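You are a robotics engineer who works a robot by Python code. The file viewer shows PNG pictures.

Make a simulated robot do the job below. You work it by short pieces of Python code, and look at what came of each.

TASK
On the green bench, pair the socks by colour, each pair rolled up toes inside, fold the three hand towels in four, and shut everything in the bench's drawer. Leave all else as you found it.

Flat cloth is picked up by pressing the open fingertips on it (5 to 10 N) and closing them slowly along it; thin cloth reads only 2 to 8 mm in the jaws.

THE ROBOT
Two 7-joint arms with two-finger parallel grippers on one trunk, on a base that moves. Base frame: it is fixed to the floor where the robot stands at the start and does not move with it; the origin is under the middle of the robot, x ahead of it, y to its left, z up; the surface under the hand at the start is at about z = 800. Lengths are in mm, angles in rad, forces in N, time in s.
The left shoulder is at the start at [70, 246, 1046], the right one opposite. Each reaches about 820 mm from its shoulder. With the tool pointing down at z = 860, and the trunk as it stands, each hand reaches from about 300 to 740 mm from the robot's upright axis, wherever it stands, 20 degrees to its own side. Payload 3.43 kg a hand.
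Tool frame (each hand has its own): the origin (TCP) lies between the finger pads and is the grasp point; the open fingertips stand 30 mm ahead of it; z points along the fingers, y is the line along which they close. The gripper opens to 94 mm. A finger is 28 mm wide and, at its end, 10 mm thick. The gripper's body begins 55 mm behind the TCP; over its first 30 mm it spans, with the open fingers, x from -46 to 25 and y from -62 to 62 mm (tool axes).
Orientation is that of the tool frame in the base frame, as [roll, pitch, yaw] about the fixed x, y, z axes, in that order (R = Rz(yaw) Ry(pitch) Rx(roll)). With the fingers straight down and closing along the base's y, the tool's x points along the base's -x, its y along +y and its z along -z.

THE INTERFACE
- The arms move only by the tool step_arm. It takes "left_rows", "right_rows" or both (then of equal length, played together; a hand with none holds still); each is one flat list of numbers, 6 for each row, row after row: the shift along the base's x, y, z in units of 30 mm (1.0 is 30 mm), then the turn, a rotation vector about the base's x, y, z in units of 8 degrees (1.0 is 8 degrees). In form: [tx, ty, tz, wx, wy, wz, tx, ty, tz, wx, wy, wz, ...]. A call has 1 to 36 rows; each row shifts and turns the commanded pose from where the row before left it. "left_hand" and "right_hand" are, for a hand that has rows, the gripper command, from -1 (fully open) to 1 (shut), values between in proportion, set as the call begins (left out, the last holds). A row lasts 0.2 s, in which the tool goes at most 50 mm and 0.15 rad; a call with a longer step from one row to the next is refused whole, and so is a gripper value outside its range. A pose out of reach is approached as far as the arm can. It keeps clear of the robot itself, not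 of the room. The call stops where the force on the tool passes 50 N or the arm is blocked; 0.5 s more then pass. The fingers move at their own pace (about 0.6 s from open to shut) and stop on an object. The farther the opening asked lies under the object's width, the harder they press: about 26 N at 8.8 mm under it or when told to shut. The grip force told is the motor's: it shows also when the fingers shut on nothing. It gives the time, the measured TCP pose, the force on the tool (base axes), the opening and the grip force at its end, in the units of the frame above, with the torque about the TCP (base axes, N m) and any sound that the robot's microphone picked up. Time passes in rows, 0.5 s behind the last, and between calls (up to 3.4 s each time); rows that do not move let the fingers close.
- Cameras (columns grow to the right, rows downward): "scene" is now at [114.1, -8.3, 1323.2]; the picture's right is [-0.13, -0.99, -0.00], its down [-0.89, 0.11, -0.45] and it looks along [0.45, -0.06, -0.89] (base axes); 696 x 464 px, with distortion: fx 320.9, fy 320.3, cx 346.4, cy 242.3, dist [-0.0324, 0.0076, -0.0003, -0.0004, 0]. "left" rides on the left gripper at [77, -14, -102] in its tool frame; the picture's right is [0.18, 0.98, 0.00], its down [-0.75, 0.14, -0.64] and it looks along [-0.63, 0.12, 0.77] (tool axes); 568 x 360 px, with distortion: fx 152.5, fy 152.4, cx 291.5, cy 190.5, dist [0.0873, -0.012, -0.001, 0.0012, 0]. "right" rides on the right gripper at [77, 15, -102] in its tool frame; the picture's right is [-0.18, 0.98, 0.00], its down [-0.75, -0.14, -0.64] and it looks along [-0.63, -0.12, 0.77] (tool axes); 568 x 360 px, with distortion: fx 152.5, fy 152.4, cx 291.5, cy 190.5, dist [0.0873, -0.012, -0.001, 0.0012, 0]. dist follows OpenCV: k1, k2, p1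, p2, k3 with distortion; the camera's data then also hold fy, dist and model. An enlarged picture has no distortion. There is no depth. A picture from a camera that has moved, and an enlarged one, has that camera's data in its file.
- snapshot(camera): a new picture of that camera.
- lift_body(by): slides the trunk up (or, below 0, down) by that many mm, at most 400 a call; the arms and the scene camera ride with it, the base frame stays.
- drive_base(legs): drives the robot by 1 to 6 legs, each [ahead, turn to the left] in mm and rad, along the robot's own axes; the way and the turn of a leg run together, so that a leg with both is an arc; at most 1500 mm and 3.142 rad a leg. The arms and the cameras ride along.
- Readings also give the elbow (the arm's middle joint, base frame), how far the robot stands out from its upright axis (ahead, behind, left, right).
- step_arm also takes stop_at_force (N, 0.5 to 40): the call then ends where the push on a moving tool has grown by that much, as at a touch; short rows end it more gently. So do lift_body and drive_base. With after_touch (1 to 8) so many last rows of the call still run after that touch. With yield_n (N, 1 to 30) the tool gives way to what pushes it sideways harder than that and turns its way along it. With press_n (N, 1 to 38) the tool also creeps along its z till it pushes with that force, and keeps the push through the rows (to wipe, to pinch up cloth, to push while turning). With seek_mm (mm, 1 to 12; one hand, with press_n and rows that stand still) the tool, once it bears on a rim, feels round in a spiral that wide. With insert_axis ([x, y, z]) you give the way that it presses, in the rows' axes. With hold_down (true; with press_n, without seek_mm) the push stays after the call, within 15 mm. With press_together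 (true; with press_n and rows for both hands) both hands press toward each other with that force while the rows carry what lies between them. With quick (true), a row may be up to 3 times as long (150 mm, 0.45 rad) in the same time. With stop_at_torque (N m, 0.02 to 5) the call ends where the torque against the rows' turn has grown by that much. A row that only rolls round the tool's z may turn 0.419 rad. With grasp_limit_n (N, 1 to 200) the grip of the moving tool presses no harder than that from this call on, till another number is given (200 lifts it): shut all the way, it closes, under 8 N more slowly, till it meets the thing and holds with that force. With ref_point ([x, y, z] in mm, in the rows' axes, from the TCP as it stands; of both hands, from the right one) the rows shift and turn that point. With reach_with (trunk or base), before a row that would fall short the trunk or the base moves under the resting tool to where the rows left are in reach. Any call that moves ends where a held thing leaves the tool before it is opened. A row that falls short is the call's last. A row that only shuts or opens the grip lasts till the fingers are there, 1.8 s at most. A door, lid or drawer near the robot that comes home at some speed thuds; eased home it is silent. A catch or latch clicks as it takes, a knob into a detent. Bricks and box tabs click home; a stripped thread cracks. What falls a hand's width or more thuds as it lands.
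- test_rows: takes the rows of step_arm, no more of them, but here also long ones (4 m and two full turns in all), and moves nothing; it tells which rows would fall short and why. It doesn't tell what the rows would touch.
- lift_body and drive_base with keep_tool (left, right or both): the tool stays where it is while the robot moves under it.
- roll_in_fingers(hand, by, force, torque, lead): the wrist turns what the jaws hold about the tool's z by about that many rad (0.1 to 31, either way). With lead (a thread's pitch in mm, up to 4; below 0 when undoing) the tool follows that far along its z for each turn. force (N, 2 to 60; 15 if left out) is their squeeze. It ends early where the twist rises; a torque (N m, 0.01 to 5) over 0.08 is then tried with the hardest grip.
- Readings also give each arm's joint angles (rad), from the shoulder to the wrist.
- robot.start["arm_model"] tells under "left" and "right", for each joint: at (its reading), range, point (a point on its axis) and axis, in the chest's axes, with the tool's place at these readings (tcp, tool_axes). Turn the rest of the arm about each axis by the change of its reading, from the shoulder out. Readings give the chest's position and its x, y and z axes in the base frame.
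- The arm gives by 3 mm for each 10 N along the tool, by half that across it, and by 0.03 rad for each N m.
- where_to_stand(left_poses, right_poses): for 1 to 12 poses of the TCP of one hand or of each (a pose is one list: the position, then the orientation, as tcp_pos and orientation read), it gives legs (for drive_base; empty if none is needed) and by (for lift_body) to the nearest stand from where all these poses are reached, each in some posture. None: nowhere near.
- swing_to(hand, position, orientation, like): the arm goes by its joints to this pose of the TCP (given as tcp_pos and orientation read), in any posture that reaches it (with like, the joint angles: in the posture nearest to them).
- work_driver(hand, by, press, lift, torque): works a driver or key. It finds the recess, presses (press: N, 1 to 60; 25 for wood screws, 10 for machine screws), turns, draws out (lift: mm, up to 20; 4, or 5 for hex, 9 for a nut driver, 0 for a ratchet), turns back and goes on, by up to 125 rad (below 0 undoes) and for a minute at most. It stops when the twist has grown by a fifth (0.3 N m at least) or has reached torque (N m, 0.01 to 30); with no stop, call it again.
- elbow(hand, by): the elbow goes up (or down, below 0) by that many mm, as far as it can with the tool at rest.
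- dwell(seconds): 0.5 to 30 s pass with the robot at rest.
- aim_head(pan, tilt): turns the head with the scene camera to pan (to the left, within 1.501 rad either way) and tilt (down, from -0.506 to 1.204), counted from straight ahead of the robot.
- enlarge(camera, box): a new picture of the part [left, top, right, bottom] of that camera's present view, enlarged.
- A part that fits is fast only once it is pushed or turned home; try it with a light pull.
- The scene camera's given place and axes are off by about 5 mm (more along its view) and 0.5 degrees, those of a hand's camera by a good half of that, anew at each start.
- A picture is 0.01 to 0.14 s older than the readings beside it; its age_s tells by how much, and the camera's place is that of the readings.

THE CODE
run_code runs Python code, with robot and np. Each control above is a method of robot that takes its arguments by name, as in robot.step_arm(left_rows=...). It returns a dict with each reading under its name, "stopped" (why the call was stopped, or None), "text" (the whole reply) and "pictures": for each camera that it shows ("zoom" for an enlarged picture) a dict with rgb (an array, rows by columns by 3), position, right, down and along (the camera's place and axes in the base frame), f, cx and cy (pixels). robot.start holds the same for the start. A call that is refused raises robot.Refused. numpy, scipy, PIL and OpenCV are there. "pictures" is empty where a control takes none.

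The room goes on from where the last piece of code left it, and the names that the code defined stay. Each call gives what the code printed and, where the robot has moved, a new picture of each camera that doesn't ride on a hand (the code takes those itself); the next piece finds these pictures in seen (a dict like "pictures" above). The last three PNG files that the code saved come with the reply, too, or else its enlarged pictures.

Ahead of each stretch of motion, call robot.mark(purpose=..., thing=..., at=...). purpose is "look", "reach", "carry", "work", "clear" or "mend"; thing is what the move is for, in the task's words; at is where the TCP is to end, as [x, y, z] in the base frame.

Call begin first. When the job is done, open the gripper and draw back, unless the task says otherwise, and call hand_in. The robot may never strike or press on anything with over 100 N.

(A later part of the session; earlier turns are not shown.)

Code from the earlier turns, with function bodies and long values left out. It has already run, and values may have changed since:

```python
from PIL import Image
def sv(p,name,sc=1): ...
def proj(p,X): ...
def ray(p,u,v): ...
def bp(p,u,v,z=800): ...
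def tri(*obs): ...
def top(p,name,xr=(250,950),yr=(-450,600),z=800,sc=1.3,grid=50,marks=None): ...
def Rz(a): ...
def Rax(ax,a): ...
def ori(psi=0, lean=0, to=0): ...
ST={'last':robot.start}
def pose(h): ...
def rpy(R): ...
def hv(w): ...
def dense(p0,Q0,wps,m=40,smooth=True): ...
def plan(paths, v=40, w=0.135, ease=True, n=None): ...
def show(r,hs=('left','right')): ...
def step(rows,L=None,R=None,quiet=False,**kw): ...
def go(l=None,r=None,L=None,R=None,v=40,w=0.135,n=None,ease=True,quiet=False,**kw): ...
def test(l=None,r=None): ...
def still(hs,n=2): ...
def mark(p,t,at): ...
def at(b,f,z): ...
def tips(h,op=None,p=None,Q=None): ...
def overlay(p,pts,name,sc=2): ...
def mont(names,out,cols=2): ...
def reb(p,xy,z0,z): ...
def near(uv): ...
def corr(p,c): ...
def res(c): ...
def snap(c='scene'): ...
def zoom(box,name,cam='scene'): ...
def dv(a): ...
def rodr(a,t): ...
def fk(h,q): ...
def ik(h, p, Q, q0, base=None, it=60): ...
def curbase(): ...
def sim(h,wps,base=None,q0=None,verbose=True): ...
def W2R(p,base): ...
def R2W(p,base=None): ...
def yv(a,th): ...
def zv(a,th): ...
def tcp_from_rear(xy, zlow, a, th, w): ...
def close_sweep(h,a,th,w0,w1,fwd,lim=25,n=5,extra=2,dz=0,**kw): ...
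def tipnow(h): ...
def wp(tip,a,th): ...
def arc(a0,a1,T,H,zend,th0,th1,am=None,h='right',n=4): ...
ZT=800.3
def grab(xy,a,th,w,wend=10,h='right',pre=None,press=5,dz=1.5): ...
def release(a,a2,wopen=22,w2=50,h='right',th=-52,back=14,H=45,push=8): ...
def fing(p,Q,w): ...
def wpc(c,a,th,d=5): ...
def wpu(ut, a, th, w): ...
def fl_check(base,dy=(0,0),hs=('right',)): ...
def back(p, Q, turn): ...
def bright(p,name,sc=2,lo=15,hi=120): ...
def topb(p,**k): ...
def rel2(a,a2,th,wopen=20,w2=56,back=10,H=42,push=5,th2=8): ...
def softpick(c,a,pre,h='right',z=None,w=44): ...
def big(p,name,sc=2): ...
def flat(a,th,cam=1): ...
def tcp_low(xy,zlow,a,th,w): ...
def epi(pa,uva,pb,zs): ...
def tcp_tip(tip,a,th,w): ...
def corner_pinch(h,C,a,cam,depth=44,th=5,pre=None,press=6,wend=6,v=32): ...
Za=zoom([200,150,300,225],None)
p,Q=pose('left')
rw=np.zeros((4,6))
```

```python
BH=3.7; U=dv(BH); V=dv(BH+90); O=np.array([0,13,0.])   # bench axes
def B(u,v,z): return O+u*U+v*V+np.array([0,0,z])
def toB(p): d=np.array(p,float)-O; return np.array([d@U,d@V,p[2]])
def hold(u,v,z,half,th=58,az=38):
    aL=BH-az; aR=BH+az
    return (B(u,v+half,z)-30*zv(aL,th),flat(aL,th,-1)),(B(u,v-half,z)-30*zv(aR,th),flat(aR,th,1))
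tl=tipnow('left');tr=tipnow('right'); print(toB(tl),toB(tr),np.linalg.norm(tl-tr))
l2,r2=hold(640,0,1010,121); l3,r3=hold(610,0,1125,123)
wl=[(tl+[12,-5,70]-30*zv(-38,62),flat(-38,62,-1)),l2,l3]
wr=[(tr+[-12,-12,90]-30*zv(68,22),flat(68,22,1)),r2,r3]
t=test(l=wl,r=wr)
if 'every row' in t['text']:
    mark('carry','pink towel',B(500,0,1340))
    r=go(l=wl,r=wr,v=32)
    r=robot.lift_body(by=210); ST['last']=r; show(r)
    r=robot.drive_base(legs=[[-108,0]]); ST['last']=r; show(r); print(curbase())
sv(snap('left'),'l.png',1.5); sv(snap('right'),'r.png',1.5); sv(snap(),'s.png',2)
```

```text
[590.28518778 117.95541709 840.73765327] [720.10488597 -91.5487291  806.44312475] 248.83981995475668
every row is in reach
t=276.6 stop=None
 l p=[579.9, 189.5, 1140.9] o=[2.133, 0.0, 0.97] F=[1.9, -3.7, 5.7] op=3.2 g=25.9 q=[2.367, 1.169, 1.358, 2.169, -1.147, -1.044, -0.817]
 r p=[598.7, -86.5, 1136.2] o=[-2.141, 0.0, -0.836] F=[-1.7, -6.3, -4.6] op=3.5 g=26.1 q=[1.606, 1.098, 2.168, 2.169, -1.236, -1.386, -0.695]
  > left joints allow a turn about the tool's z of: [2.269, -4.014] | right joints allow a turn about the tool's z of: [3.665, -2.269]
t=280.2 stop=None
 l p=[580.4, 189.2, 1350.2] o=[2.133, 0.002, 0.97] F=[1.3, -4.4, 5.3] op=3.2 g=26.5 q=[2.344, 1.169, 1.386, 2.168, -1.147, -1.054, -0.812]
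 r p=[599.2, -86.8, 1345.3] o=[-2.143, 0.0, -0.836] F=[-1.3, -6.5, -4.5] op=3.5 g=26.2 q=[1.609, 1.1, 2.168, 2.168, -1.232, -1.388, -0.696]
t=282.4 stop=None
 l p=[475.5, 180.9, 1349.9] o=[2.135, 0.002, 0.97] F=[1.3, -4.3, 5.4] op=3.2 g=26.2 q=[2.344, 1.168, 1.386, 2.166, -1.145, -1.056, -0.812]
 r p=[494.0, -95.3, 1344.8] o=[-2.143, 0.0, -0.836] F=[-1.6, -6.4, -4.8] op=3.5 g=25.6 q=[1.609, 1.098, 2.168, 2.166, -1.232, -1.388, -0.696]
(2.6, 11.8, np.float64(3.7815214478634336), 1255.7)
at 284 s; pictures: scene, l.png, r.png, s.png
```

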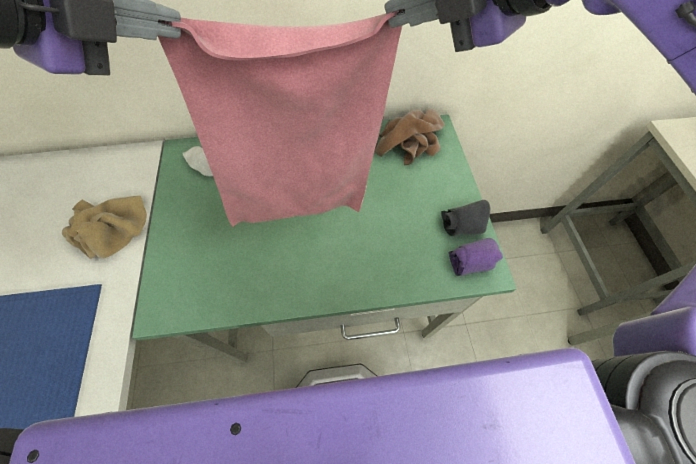

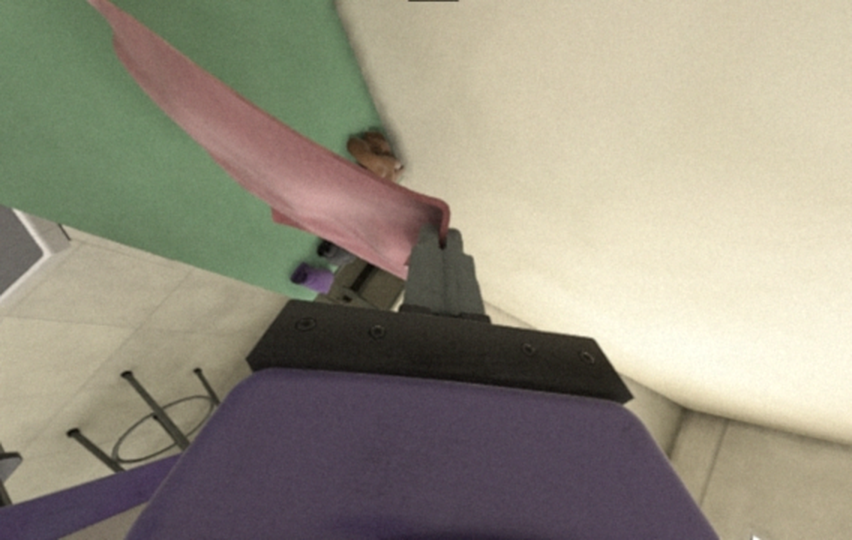

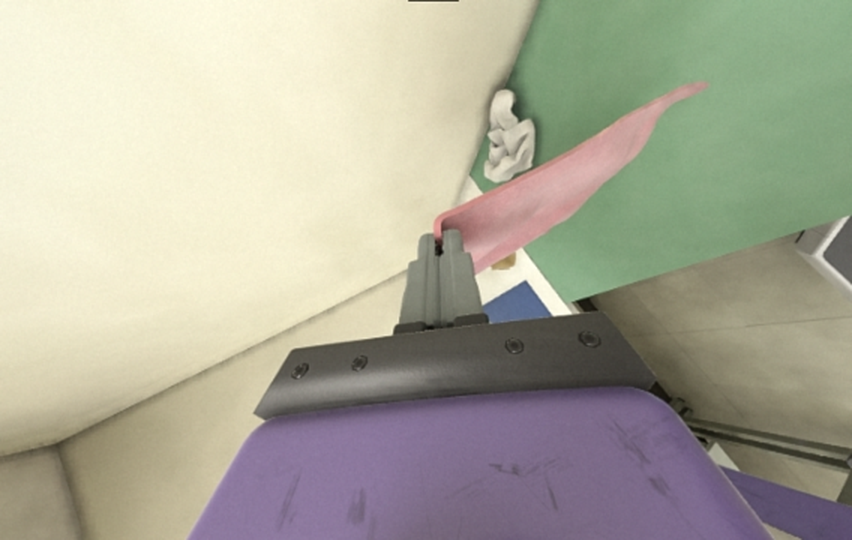

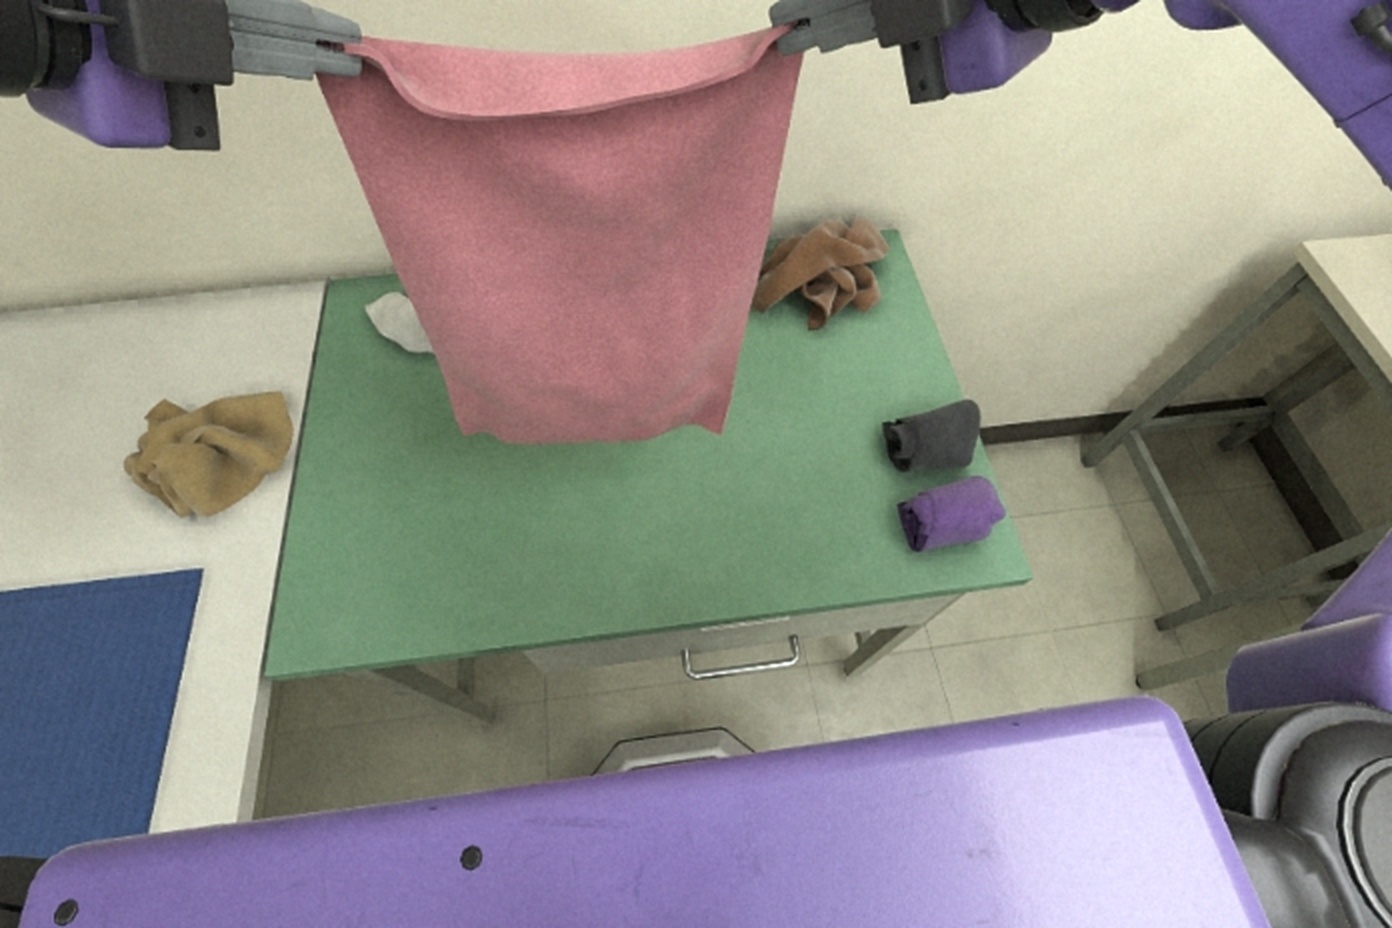

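```python
Ps=snap();PRa=snap('right');PLa=snap('left')
X1=tri((Ps,361,217),(PRa,472,57)); print(X1,toB(X1[0]))
X2=tri((Ps,231.5,217),(PLa,60,0)); print(X2,toB(X2[0]))
print(toB(tipnow('left')),toB(tipnow('right')))
for z in (850,900,950): print(z,toB(bp(Ps,231.5,217,z)),toB(bp(Ps,361,217,z)))
for n,uv in dict(fl=(133,338),fr=(515,289),br=(450,116),bl=(164,141)).items(): print(n,toB(bp(Ps,*uv,800)))
```

```text
(array([539.55862688, -52.63083777, 858.53347108]), [16.815509399197477, 16.815509399197612]) [ 534.19867128 -100.31300168  858.53347108]
(array([527.18827925, 221.166052  , 912.56732427]), [18.296058435096132, 18.29605843509622]) [539.52285347 173.71147794 912.56732427]
[ 505.26688695  121.18950821 1333.85773975] [ 505.74702943 -124.28682046 1328.55541965]
850 [564.7620322  204.08536176 850.        ] [ 524.48356059 -111.66838168  850.        ]
900 [531.48792012 187.94074635 900.        ] [ 494.20195328 -104.35394955  900.        ]
950 [498.21380805 171.79613093 950.        ] [463.92034597 -97.03951741 950.        ]
fl [308.5005654  428.46282825 800.        ]
fr [ 308.76778849 -454.34052559  800.        ]
br [ 897.93906078 -463.64222822  800.        ]
bl [899.86041815 434.0113001  800.        ]
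at 287 s; pictures: none, as the robot has not moved
```

```python
Za=zoom([200,150,400,260],None); big(Za,'z1.png',1.6)
ZR=zoom([380,10,530,130],None,'right'); big(ZR,'z2.png',1.6)
sv(snap('left'),'l.png',2)
```

```text
at 287 s; pictures: z1.png, z2.png, l.png
```

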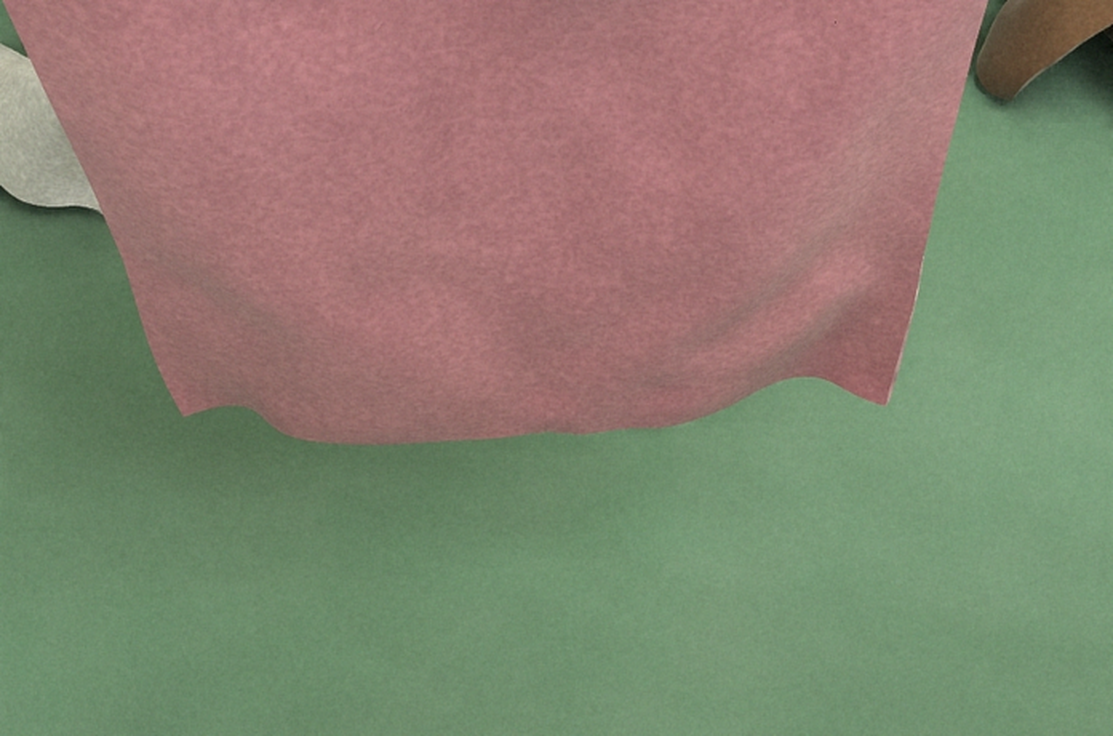

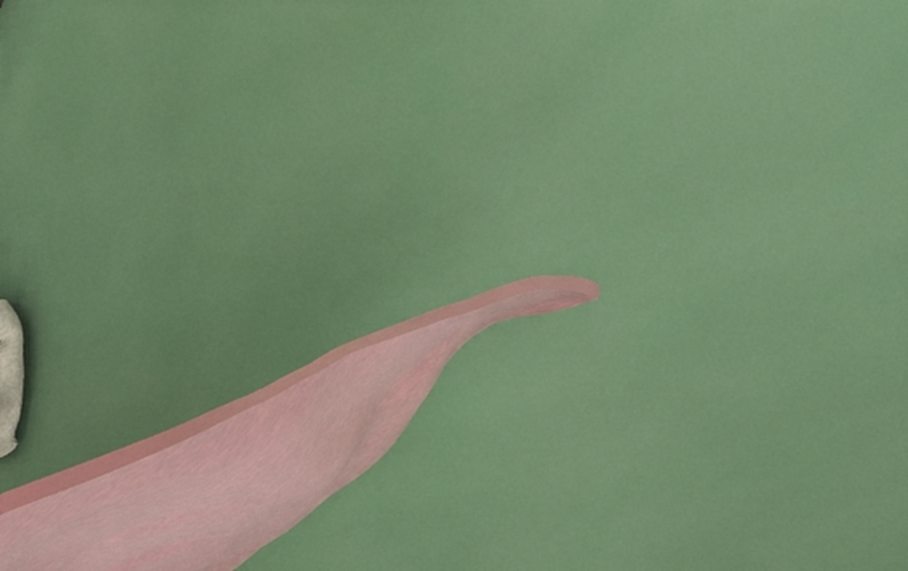

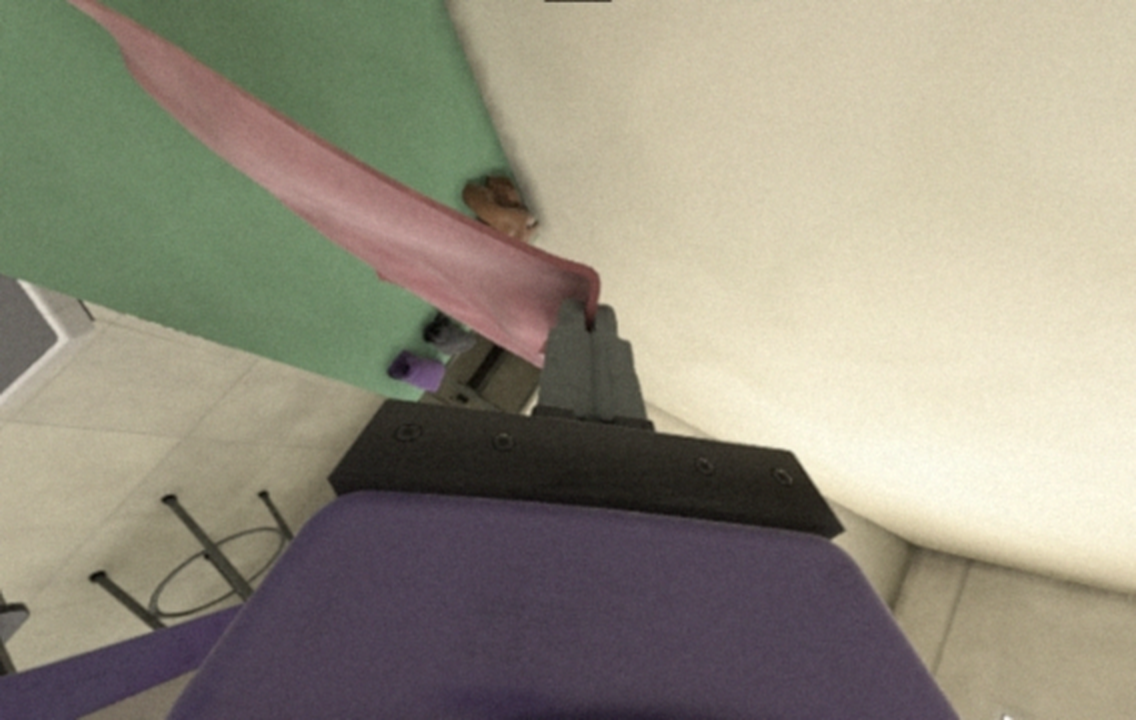

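```python
def hold(u,v,z,half,th=58,az=38,dz=0,du=0):
    aL=BH-az; aR=BH+az
    return (B(u-du/2,v+half,z-dz/2)-30*zv(aL,th),flat(aL,th,-1)),(B(u+du/2,v-half,z+dz/2)-30*zv(aR,th),flat(aR,th,1))
def both(L): return dict(l=[x[0] for x in L],r=[x[1] for x in L])
Hs=[hold(450,0,1300,129,58,48,dz=14),hold(392,0,1258,130,60,58,dz=14),hold(420,0,1222,130,58,52,dz=14),hold(540,0,1125,130,55,42,dz=12,du=4),hold(705,0,985,130,50,40,dz=10,du=6)]
t=test(**both(Hs))
if 'every row' in t['text']:
    mark('work','pink towel, lay out',B(705,0,985))
    r=go(**both(Hs[:2]),v=22,quiet=True)
    r=step(still(('left','right'),4))
    Za=zoom([180,120,440,340],None); big(Za,'z1.png',1.6); sv(snap('left'),'l.png',1.5); sv(snap('right'),'r.png',1.5)
```

```text
left hand would fall short: row 2, 3 (row 2: joint 4 at its end (1 is at the shoulder); short by 10.0 mm and 0.017 rad; another posture of the arm reaches the last pose; with reach_with the robot looks for a place from which the rows are in reach)
at 287 s; pictures: scene
```

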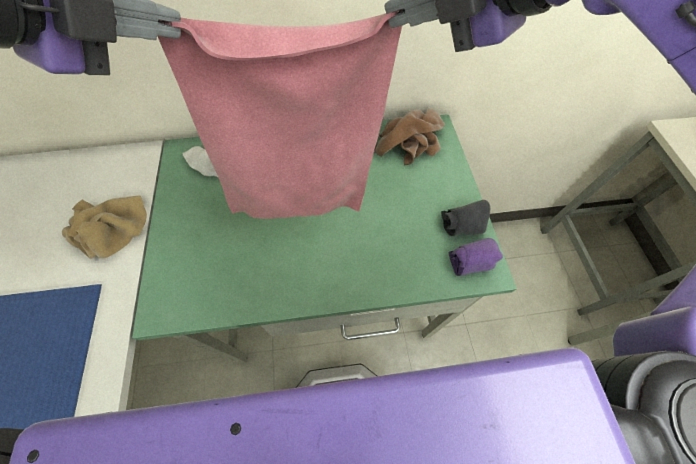

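```python
Hs=[hold(455,0,1300,129,56,54,dz=14),hold(400,0,1258,130,55,70,dz=14),hold(428,0,1222,130,54,64,dz=14),hold(545,0,1125,130,52,48,dz=12,du=4),hold(705,0,985,130,50,42,dz=10,du=6)]
t=test(**both(Hs))
if 'every row' in t['text']:
    mark('work','pink towel, lay out',B(705,0,985))
    r=go(**both(Hs[:2]),v=20)
    Za=zoom([180,120,440,340],None); big(Za,'z1.png',1.6); sv(snap('left'),'l.png',1.5); sv(snap('right'),'r.png',1.5)
```

```text
every row is in reach
t=289.7 stop=None
 l p=[378.1, 190.6, 1268.9] o=[2.176, -0.002, 0.419] F=[2.2, -5.6, 5.1] op=3.2 g=26.5 q=[2.183, 1.506, 1.388, 2.361, -0.613, -1.082, -1.667]
 r p=[397.8, -114.2, 1282.7] o=[-2.178, 0.0, -0.286] F=[-2.0, -5.2, -5.0] op=3.5 g=25.5 q=[1.513, 1.459, 2.115, 2.335, -0.627, -1.166, -1.573]
  > left joints allow a turn about the tool's z of: [1.222, -4.712] | right joints allow a turn about the tool's z of: [4.538, -1.396]
at 292 s; pictures: scene, z1.png, l.png, r.png
```

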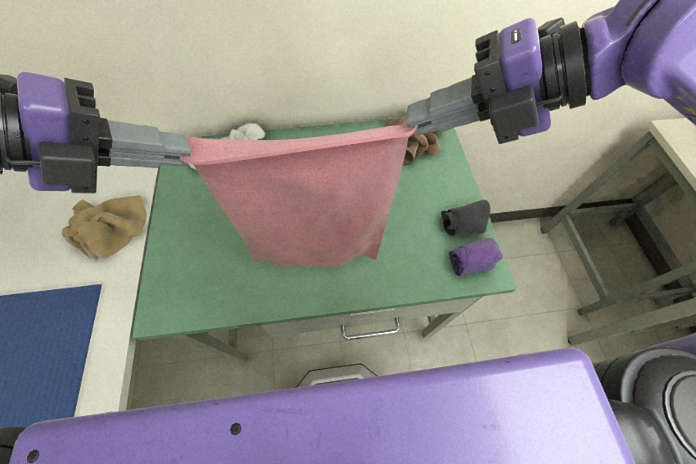

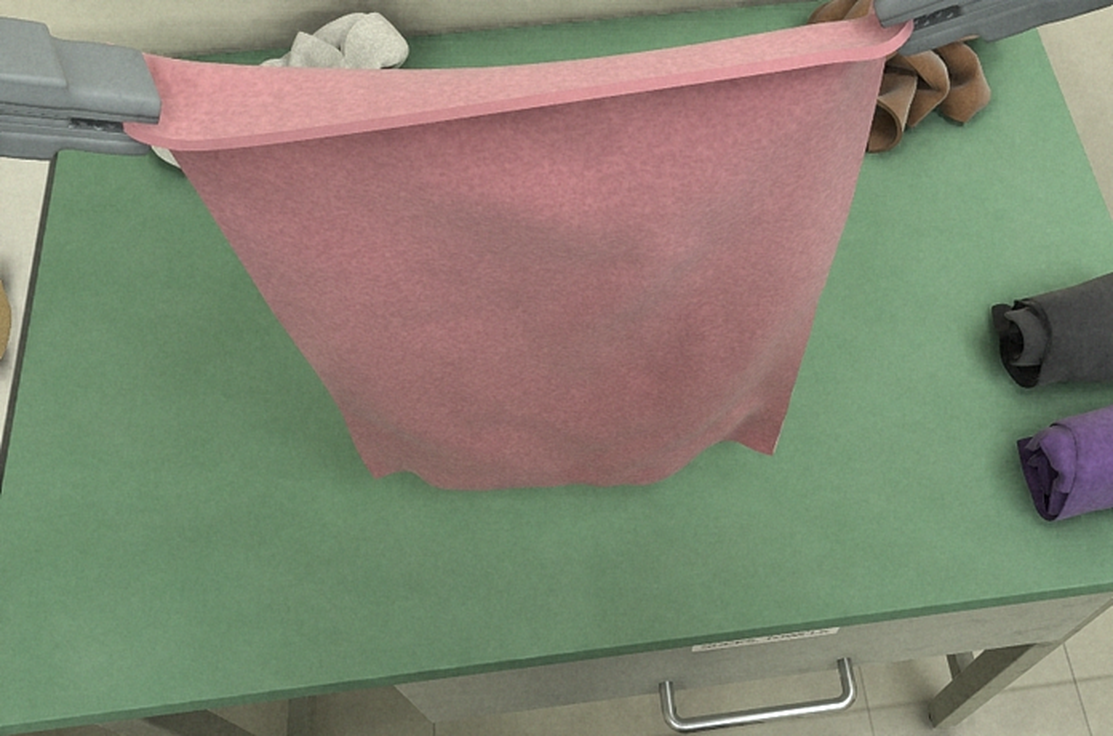

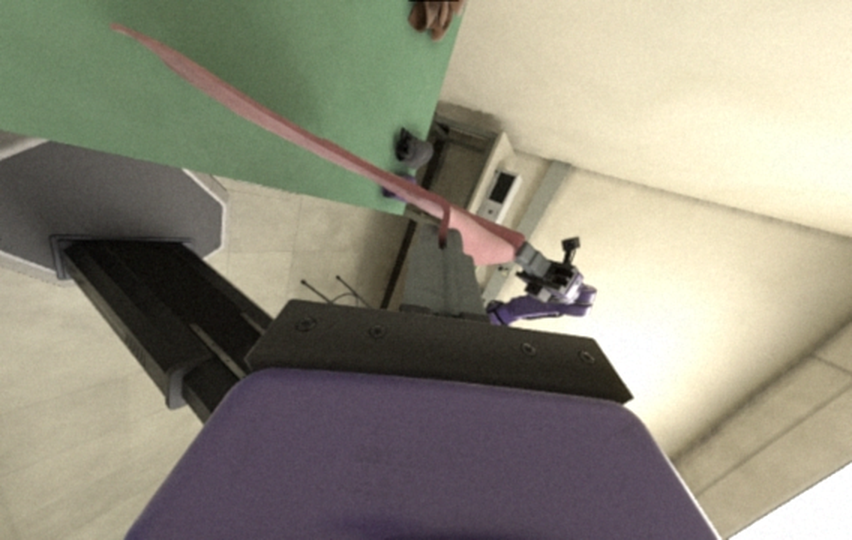

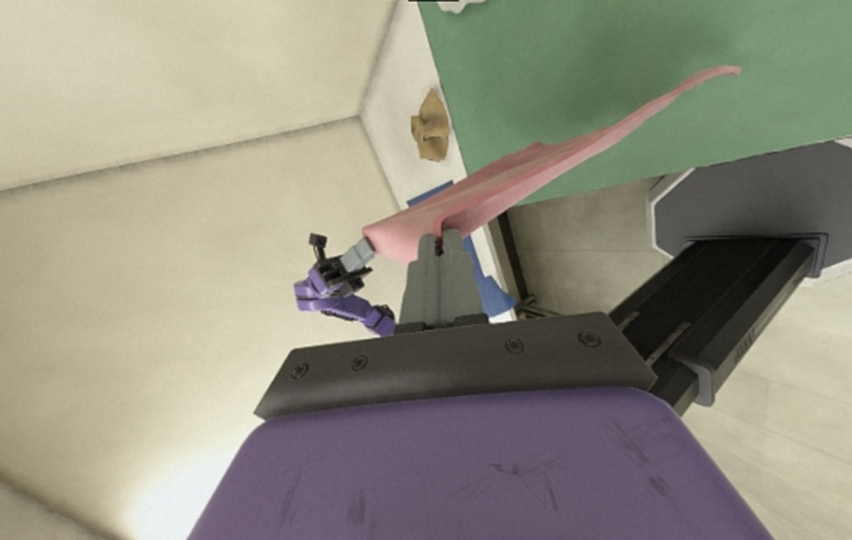

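```python
p=snap('scene'); big(p,'s.png',2)
print(pose('left'),pose('right'))
```

```text
(array([ 378.1,  190.6, 1268.9]), array([[ 0.91349442,  0.22996489,  0.33562494],
       [ 0.40684635, -0.52038421, -0.75078381],
       [ 0.002     ,  0.82238459, -0.56892845]])) (array([ 397.8, -114.2, 1282.7]), array([[ 0.95938002, -0.16096839,  0.23168764],
       [-0.28211697, -0.54739654,  0.78788771],
       [ 0.        , -0.82124674, -0.57057322]]))
at 292 s; pictures: s.png
```

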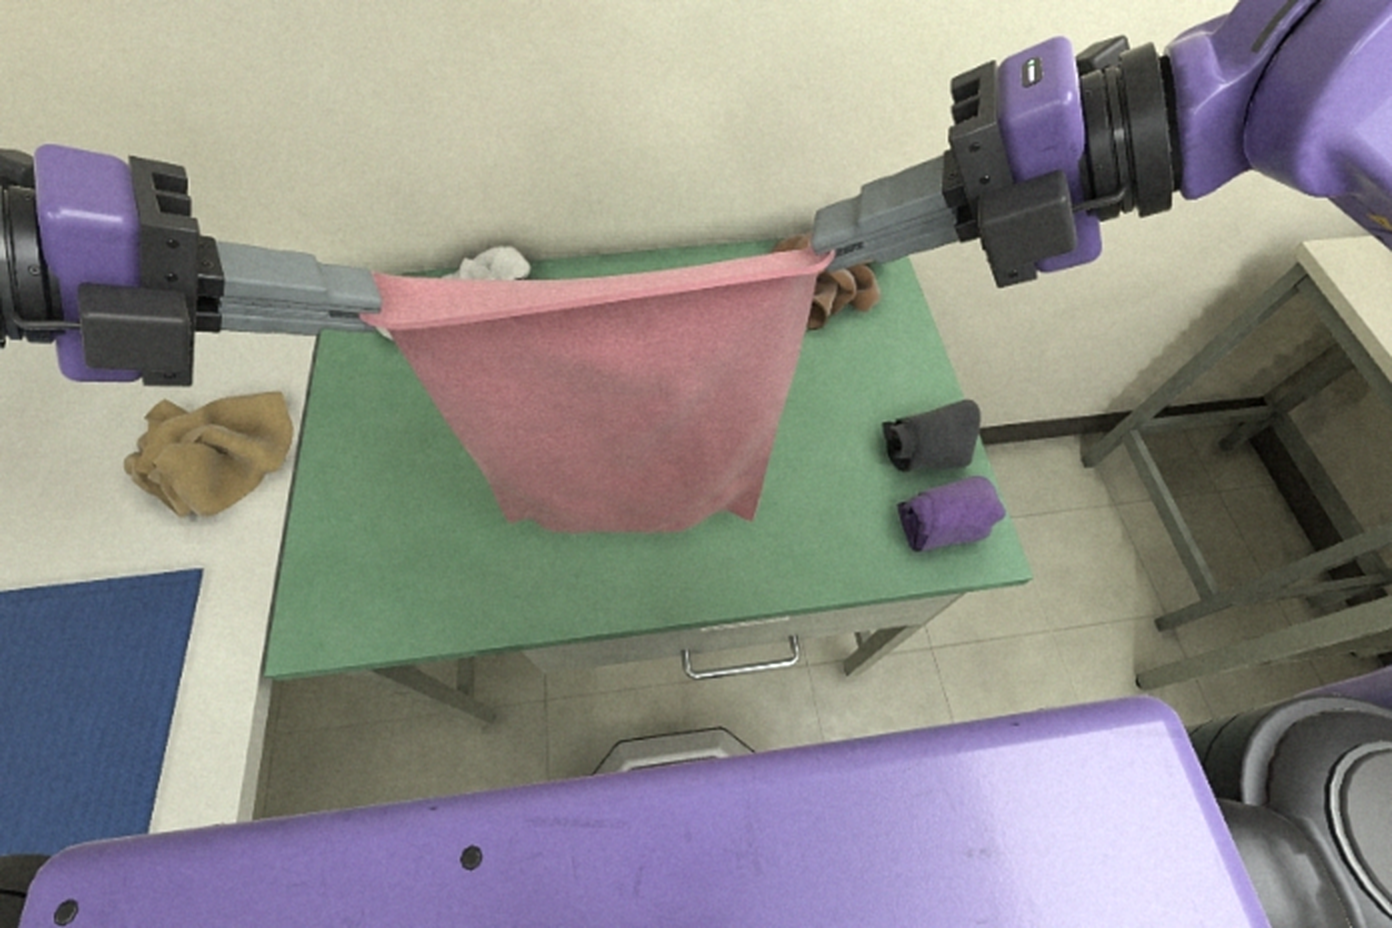

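```python
mark('work','pink towel',Hs[-1][1][0])
r=go(**both(Hs[2:]),v=22)
p=snap('scene'); big(p,'s.png',2)
top(p,'t.png',xr=(280,920),yr=(-450,480),sc=1.4)
```

```text
t=297.1 stop=None
 l p=[674.5, 202.5, 999.1] o=[2.272, 0.004, 0.897] F=[1.4, -5.4, 5.7] op=3.2 g=25.8 q=[1.539, 0.698, 1.229, 1.351, -1.203, -0.407, -1.719]
 r p=[699.2, -87.6, 1009.5] o=[-2.271, -0.002, -0.773] F=[-1.5, -5.3, -4.6] op=3.5 g=25.8 q=[1.197, 0.696, 1.78, 1.333, -1.503, -0.709, -1.59]
  > left joints allow a turn about the tool's z of: [1.396, -6.283] | right joints allow a turn about the tool's z of: [4.538, -1.396]
at 297 s; pictures: scene, s.png, t.png
```

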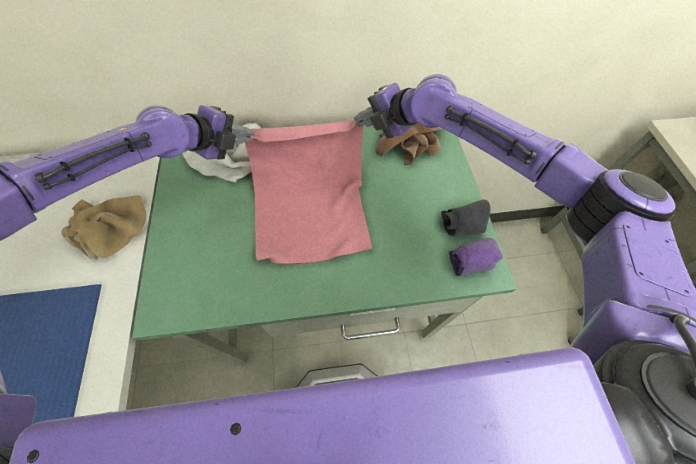

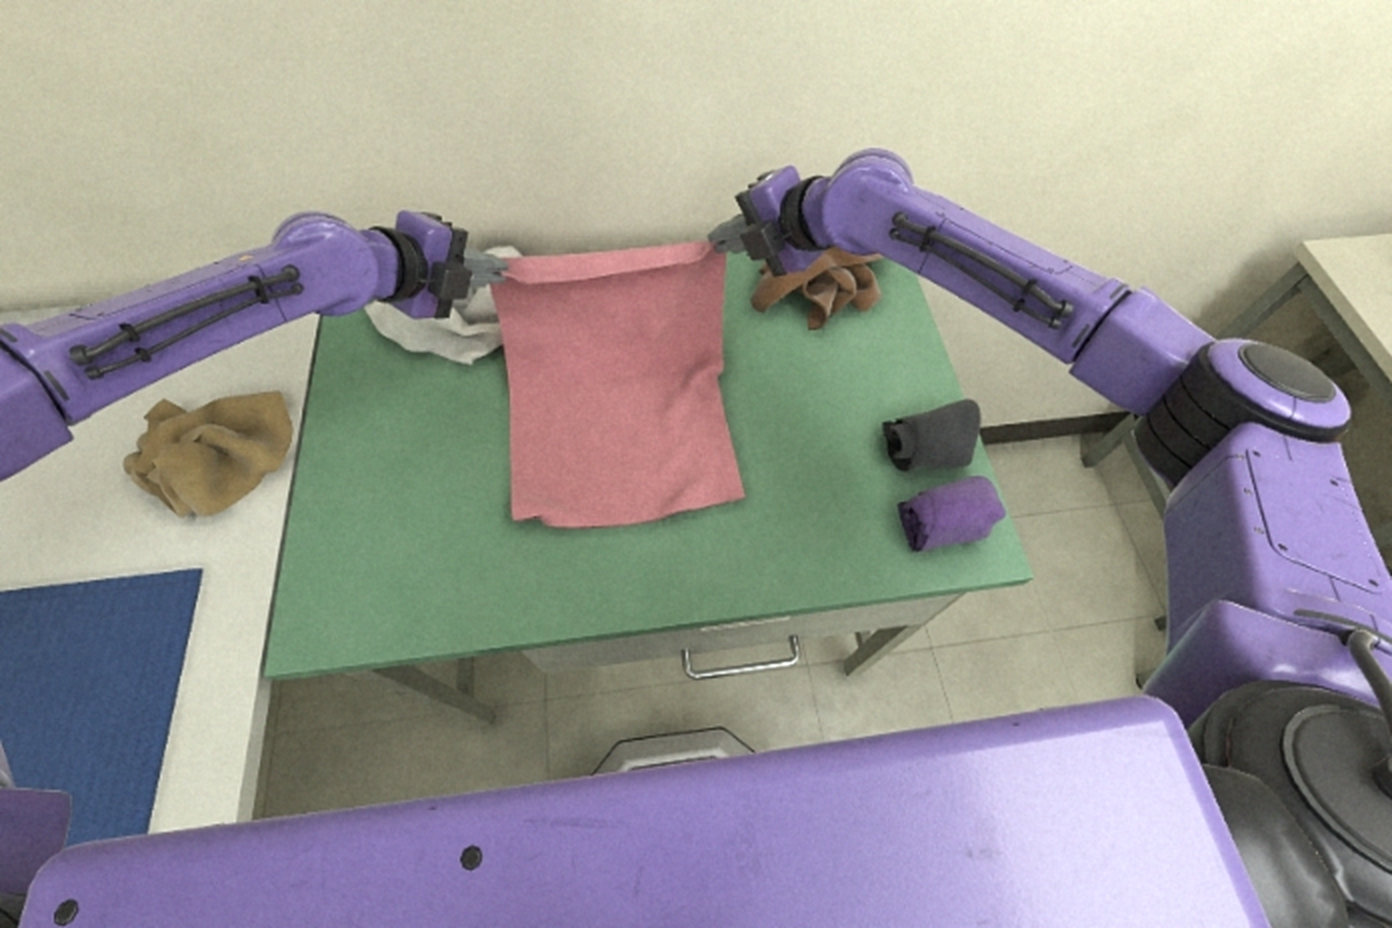

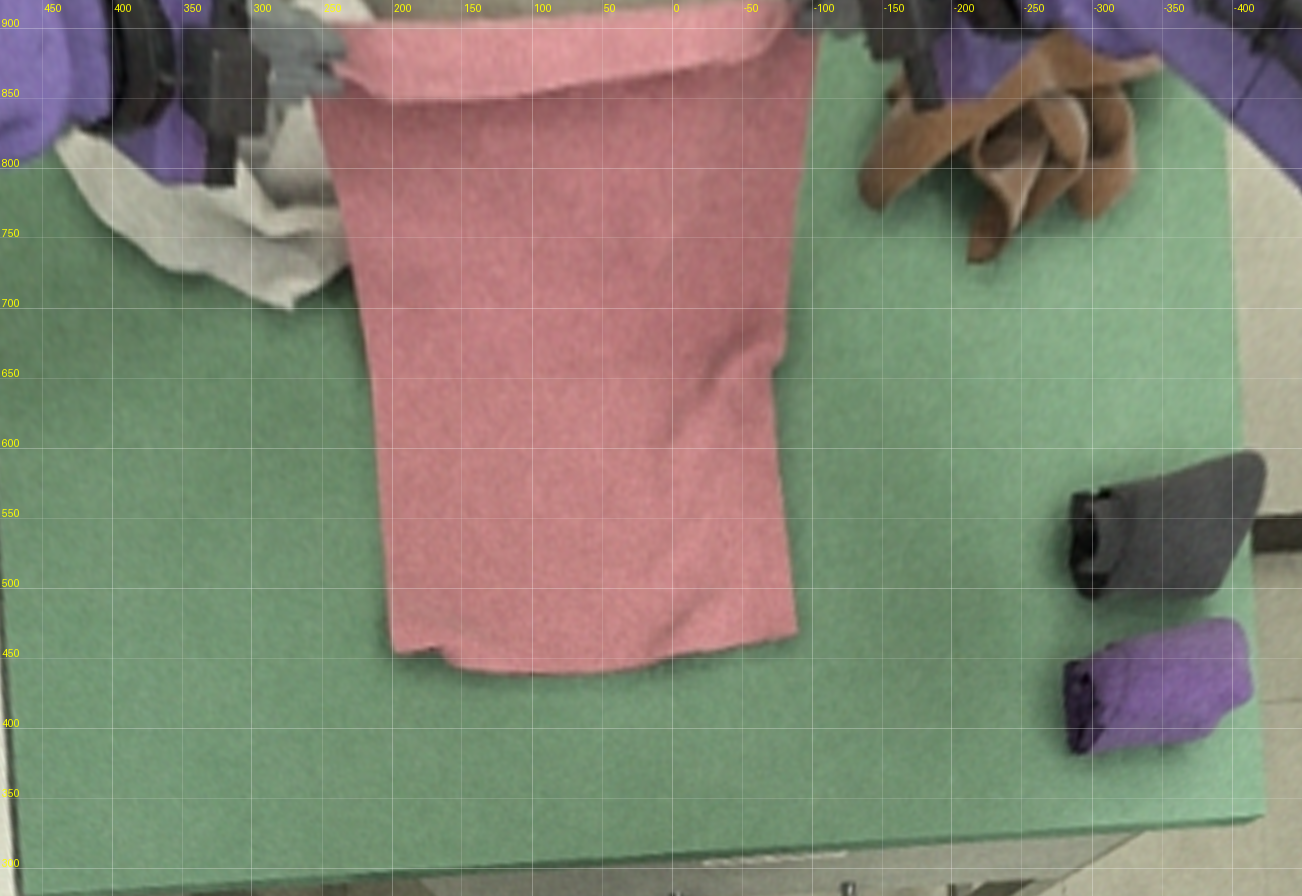

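```python
Z1=zoom([235,105,385,205],'z1.png'); Z2_=zoom([240,195,390,295],'z2.png')
pl=snap('left'); pr=snap('right')
im=Image.new('RGB',(568*2,360*4)); im.paste(Image.fromarray(pl['rgb'].astype(np.uint8)).resize((1136,720),Image.BICUBIC),(0,0)); im.paste(Image.fromarray(pr['rgb'].astype(np.uint8)).resize((1136,720),Image.BICUBIC),(0,720)); im.save('h.png')
```

```text
at 297 s; pictures: z1.png, z2.png, h.png
```

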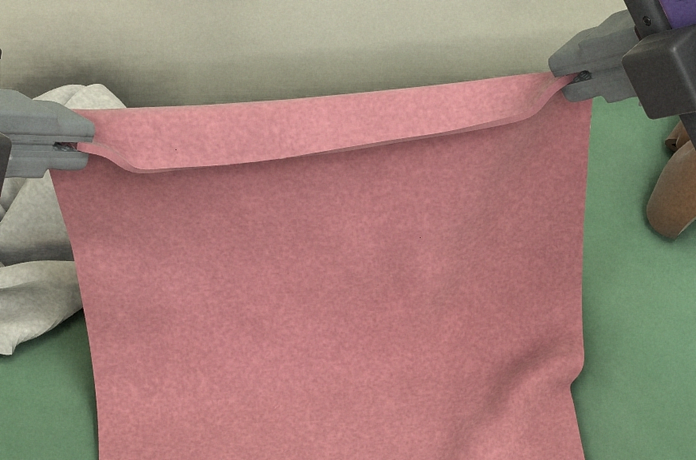

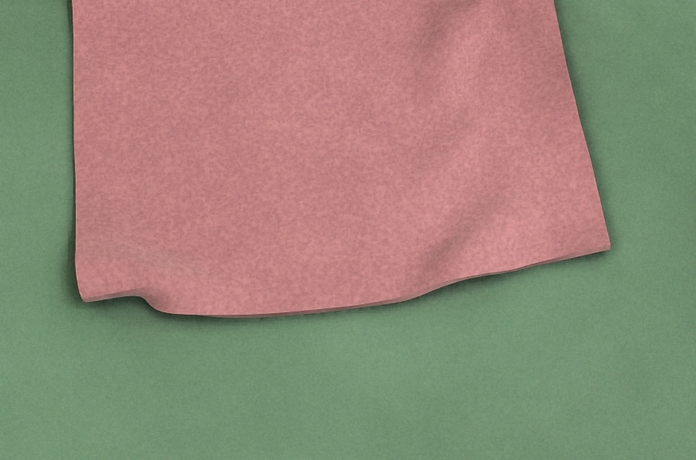

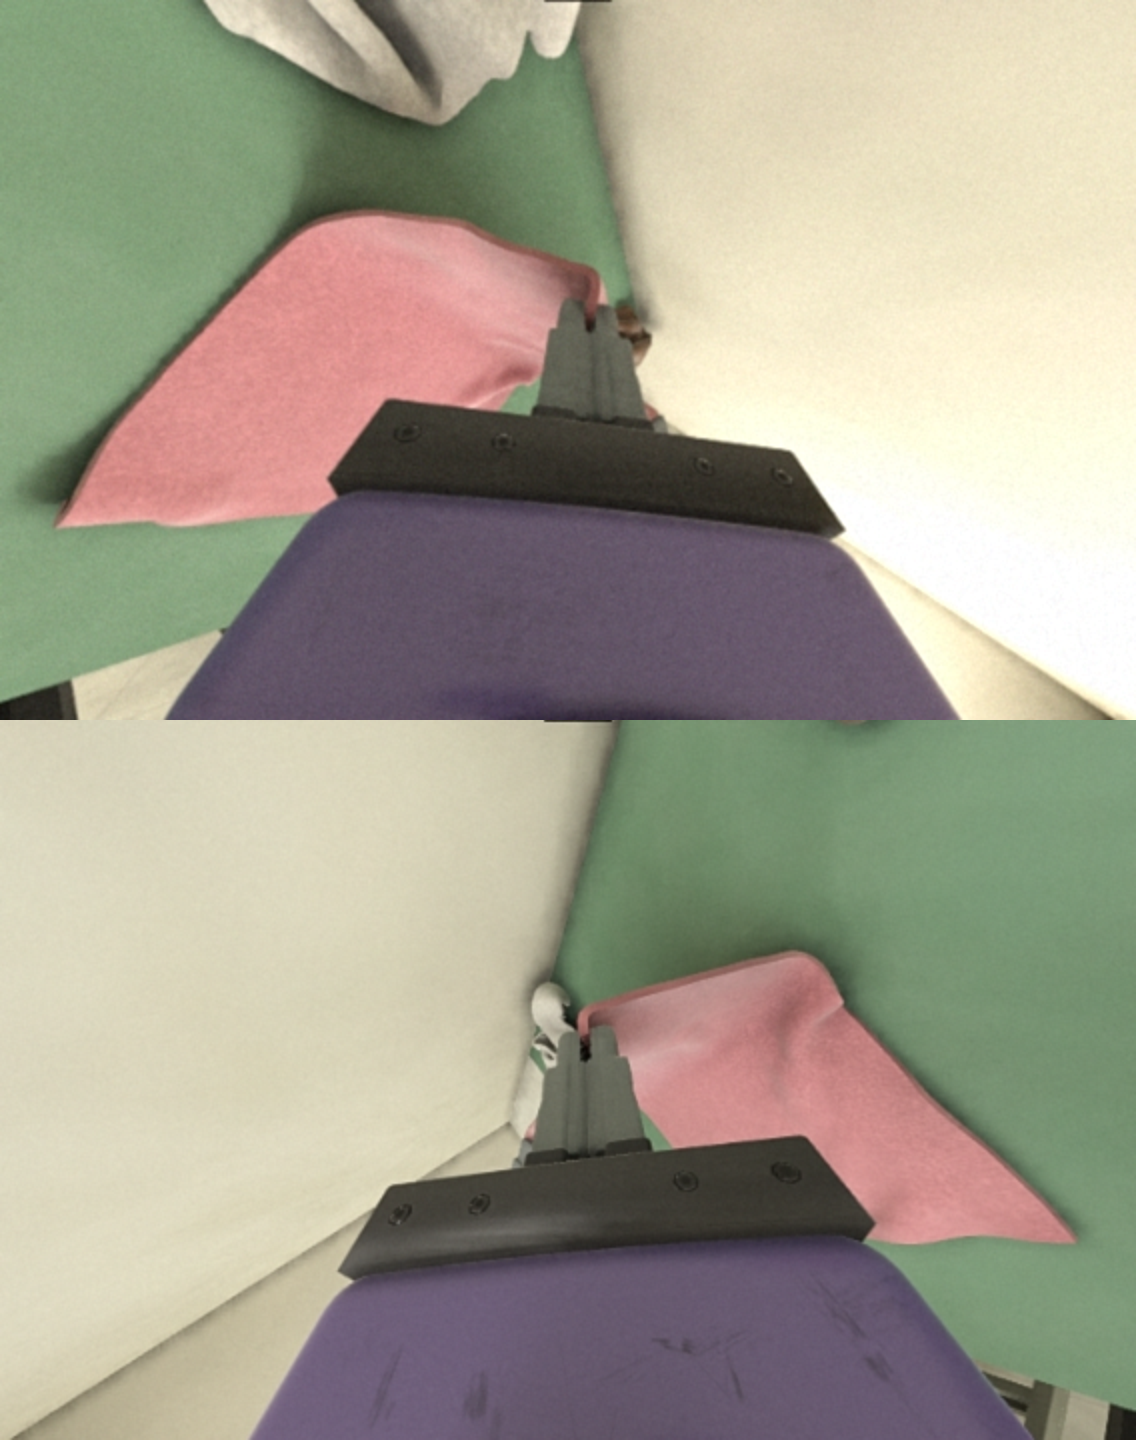

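```python
cl=tri((Z2_,84,299),(pl,57/2-0.25,526/2-0.25)); cr=tri((Z2_,610,247),(pr,1077/2-0.25,(1241-720)/2-0.25))
print(cl,cr)
print(bp(Z2_,84,299,804),bp(pl,28.2,262.8,804),bp(Z2_,610,247,804),bp(pr,538.2,260.2,804))
for h in ['left','right']:
    t=pose(h)[0]+30*pose(h)[1][:,2]; print(h,t,toB(t),proj(Z1,t))
```

```text
(array([448.20947608, 193.39066168, 809.63151666]), [0.06513506374624685, 0.06513506374627917]) (array([463.00742739, -90.44353489, 804.50185283]), [1.6494735150210045, 1.6494735150210333])
[450.85399715 194.80436252 804.        ] [443.30818592 190.59578221 804.        ] [463.92143042 -89.00064921 804.        ] [462.08719775 -91.78538204 804.        ]
left [692.36427778 188.13716522 979.74601962] [702.22313186 130.09224751 979.74601962] [ 68.66621663 132.57352882]
right [715.24728023 -71.20515748 990.16883511] [ 708.32247869 -130.18619976  990.16883511] [575.98765239  63.60066006]
at 297 s; pictures: none, as the robot has not moved
```

```python
F1=[hold(640,3,955,130,50,44,dz=8,du=0),hold(555,6,905,130,50,45,dz=5,du=-5),hold(490,8,858,130,50,45,dz=2,du=-8),hold(467,9,828,130,50,45,dz=0,du=-10)]
t=test(**both(F1)); print(t['text'][:400])
if 'every row' in t['text']:
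    mark('work','pink towel',F1[-1][1][0])
    r=go(**both(F1),v=24)
    p=snap('scene'); top(p,'t.png',xr=(380,760),yr=(-200,300),sc=2.2)
    Z2_=zoom([235,170,395,290],'z2.png')
    def hands(name='h.png'):
        global pl,pr
        pl=snap('left'); pr=snap('right')
        im=Image.new('RGB',(568*2,360*4)); im.paste(Image.fromarray(pl['rgb'].astype(np.uint8)).resize((1136,720),Image.BICUBIC),(0,0)); im.paste(Image.fromarray(pr['rgb'].astype(np.uint8)).resize((1136,720),Image.BICUBIC),(0,720)); im.save(name)
    hands()
```

```text
every row is in reach
every row is in reach
t=300.6 stop=None
 l p=[444.7, 197.6, 847.5] o=[2.265, -0.003, 0.85] F=[1.7, -4.7, 5.6] op=3.2 g=26.4 q=[0.721, 1.1, 1.635, 1.946, -2.784, -0.33, -0.735]
 r p=[453.3, -94.9, 847.2] o=[-2.265, 0.004, -0.724] F=[-1.3, -5.4, -4.2] op=3.5 g=26.2 q=[0.489, 1.04, 1.878, 1.974, -2.672, -0.428, -0.897]
  > left joints allow a turn about the tool's z of: [2.269, -4.538] | right joints allow a turn about the tool's z of: [4.538, -2.269]
at 301 s; pictures: scene, t.png, z2.png, h.png
```

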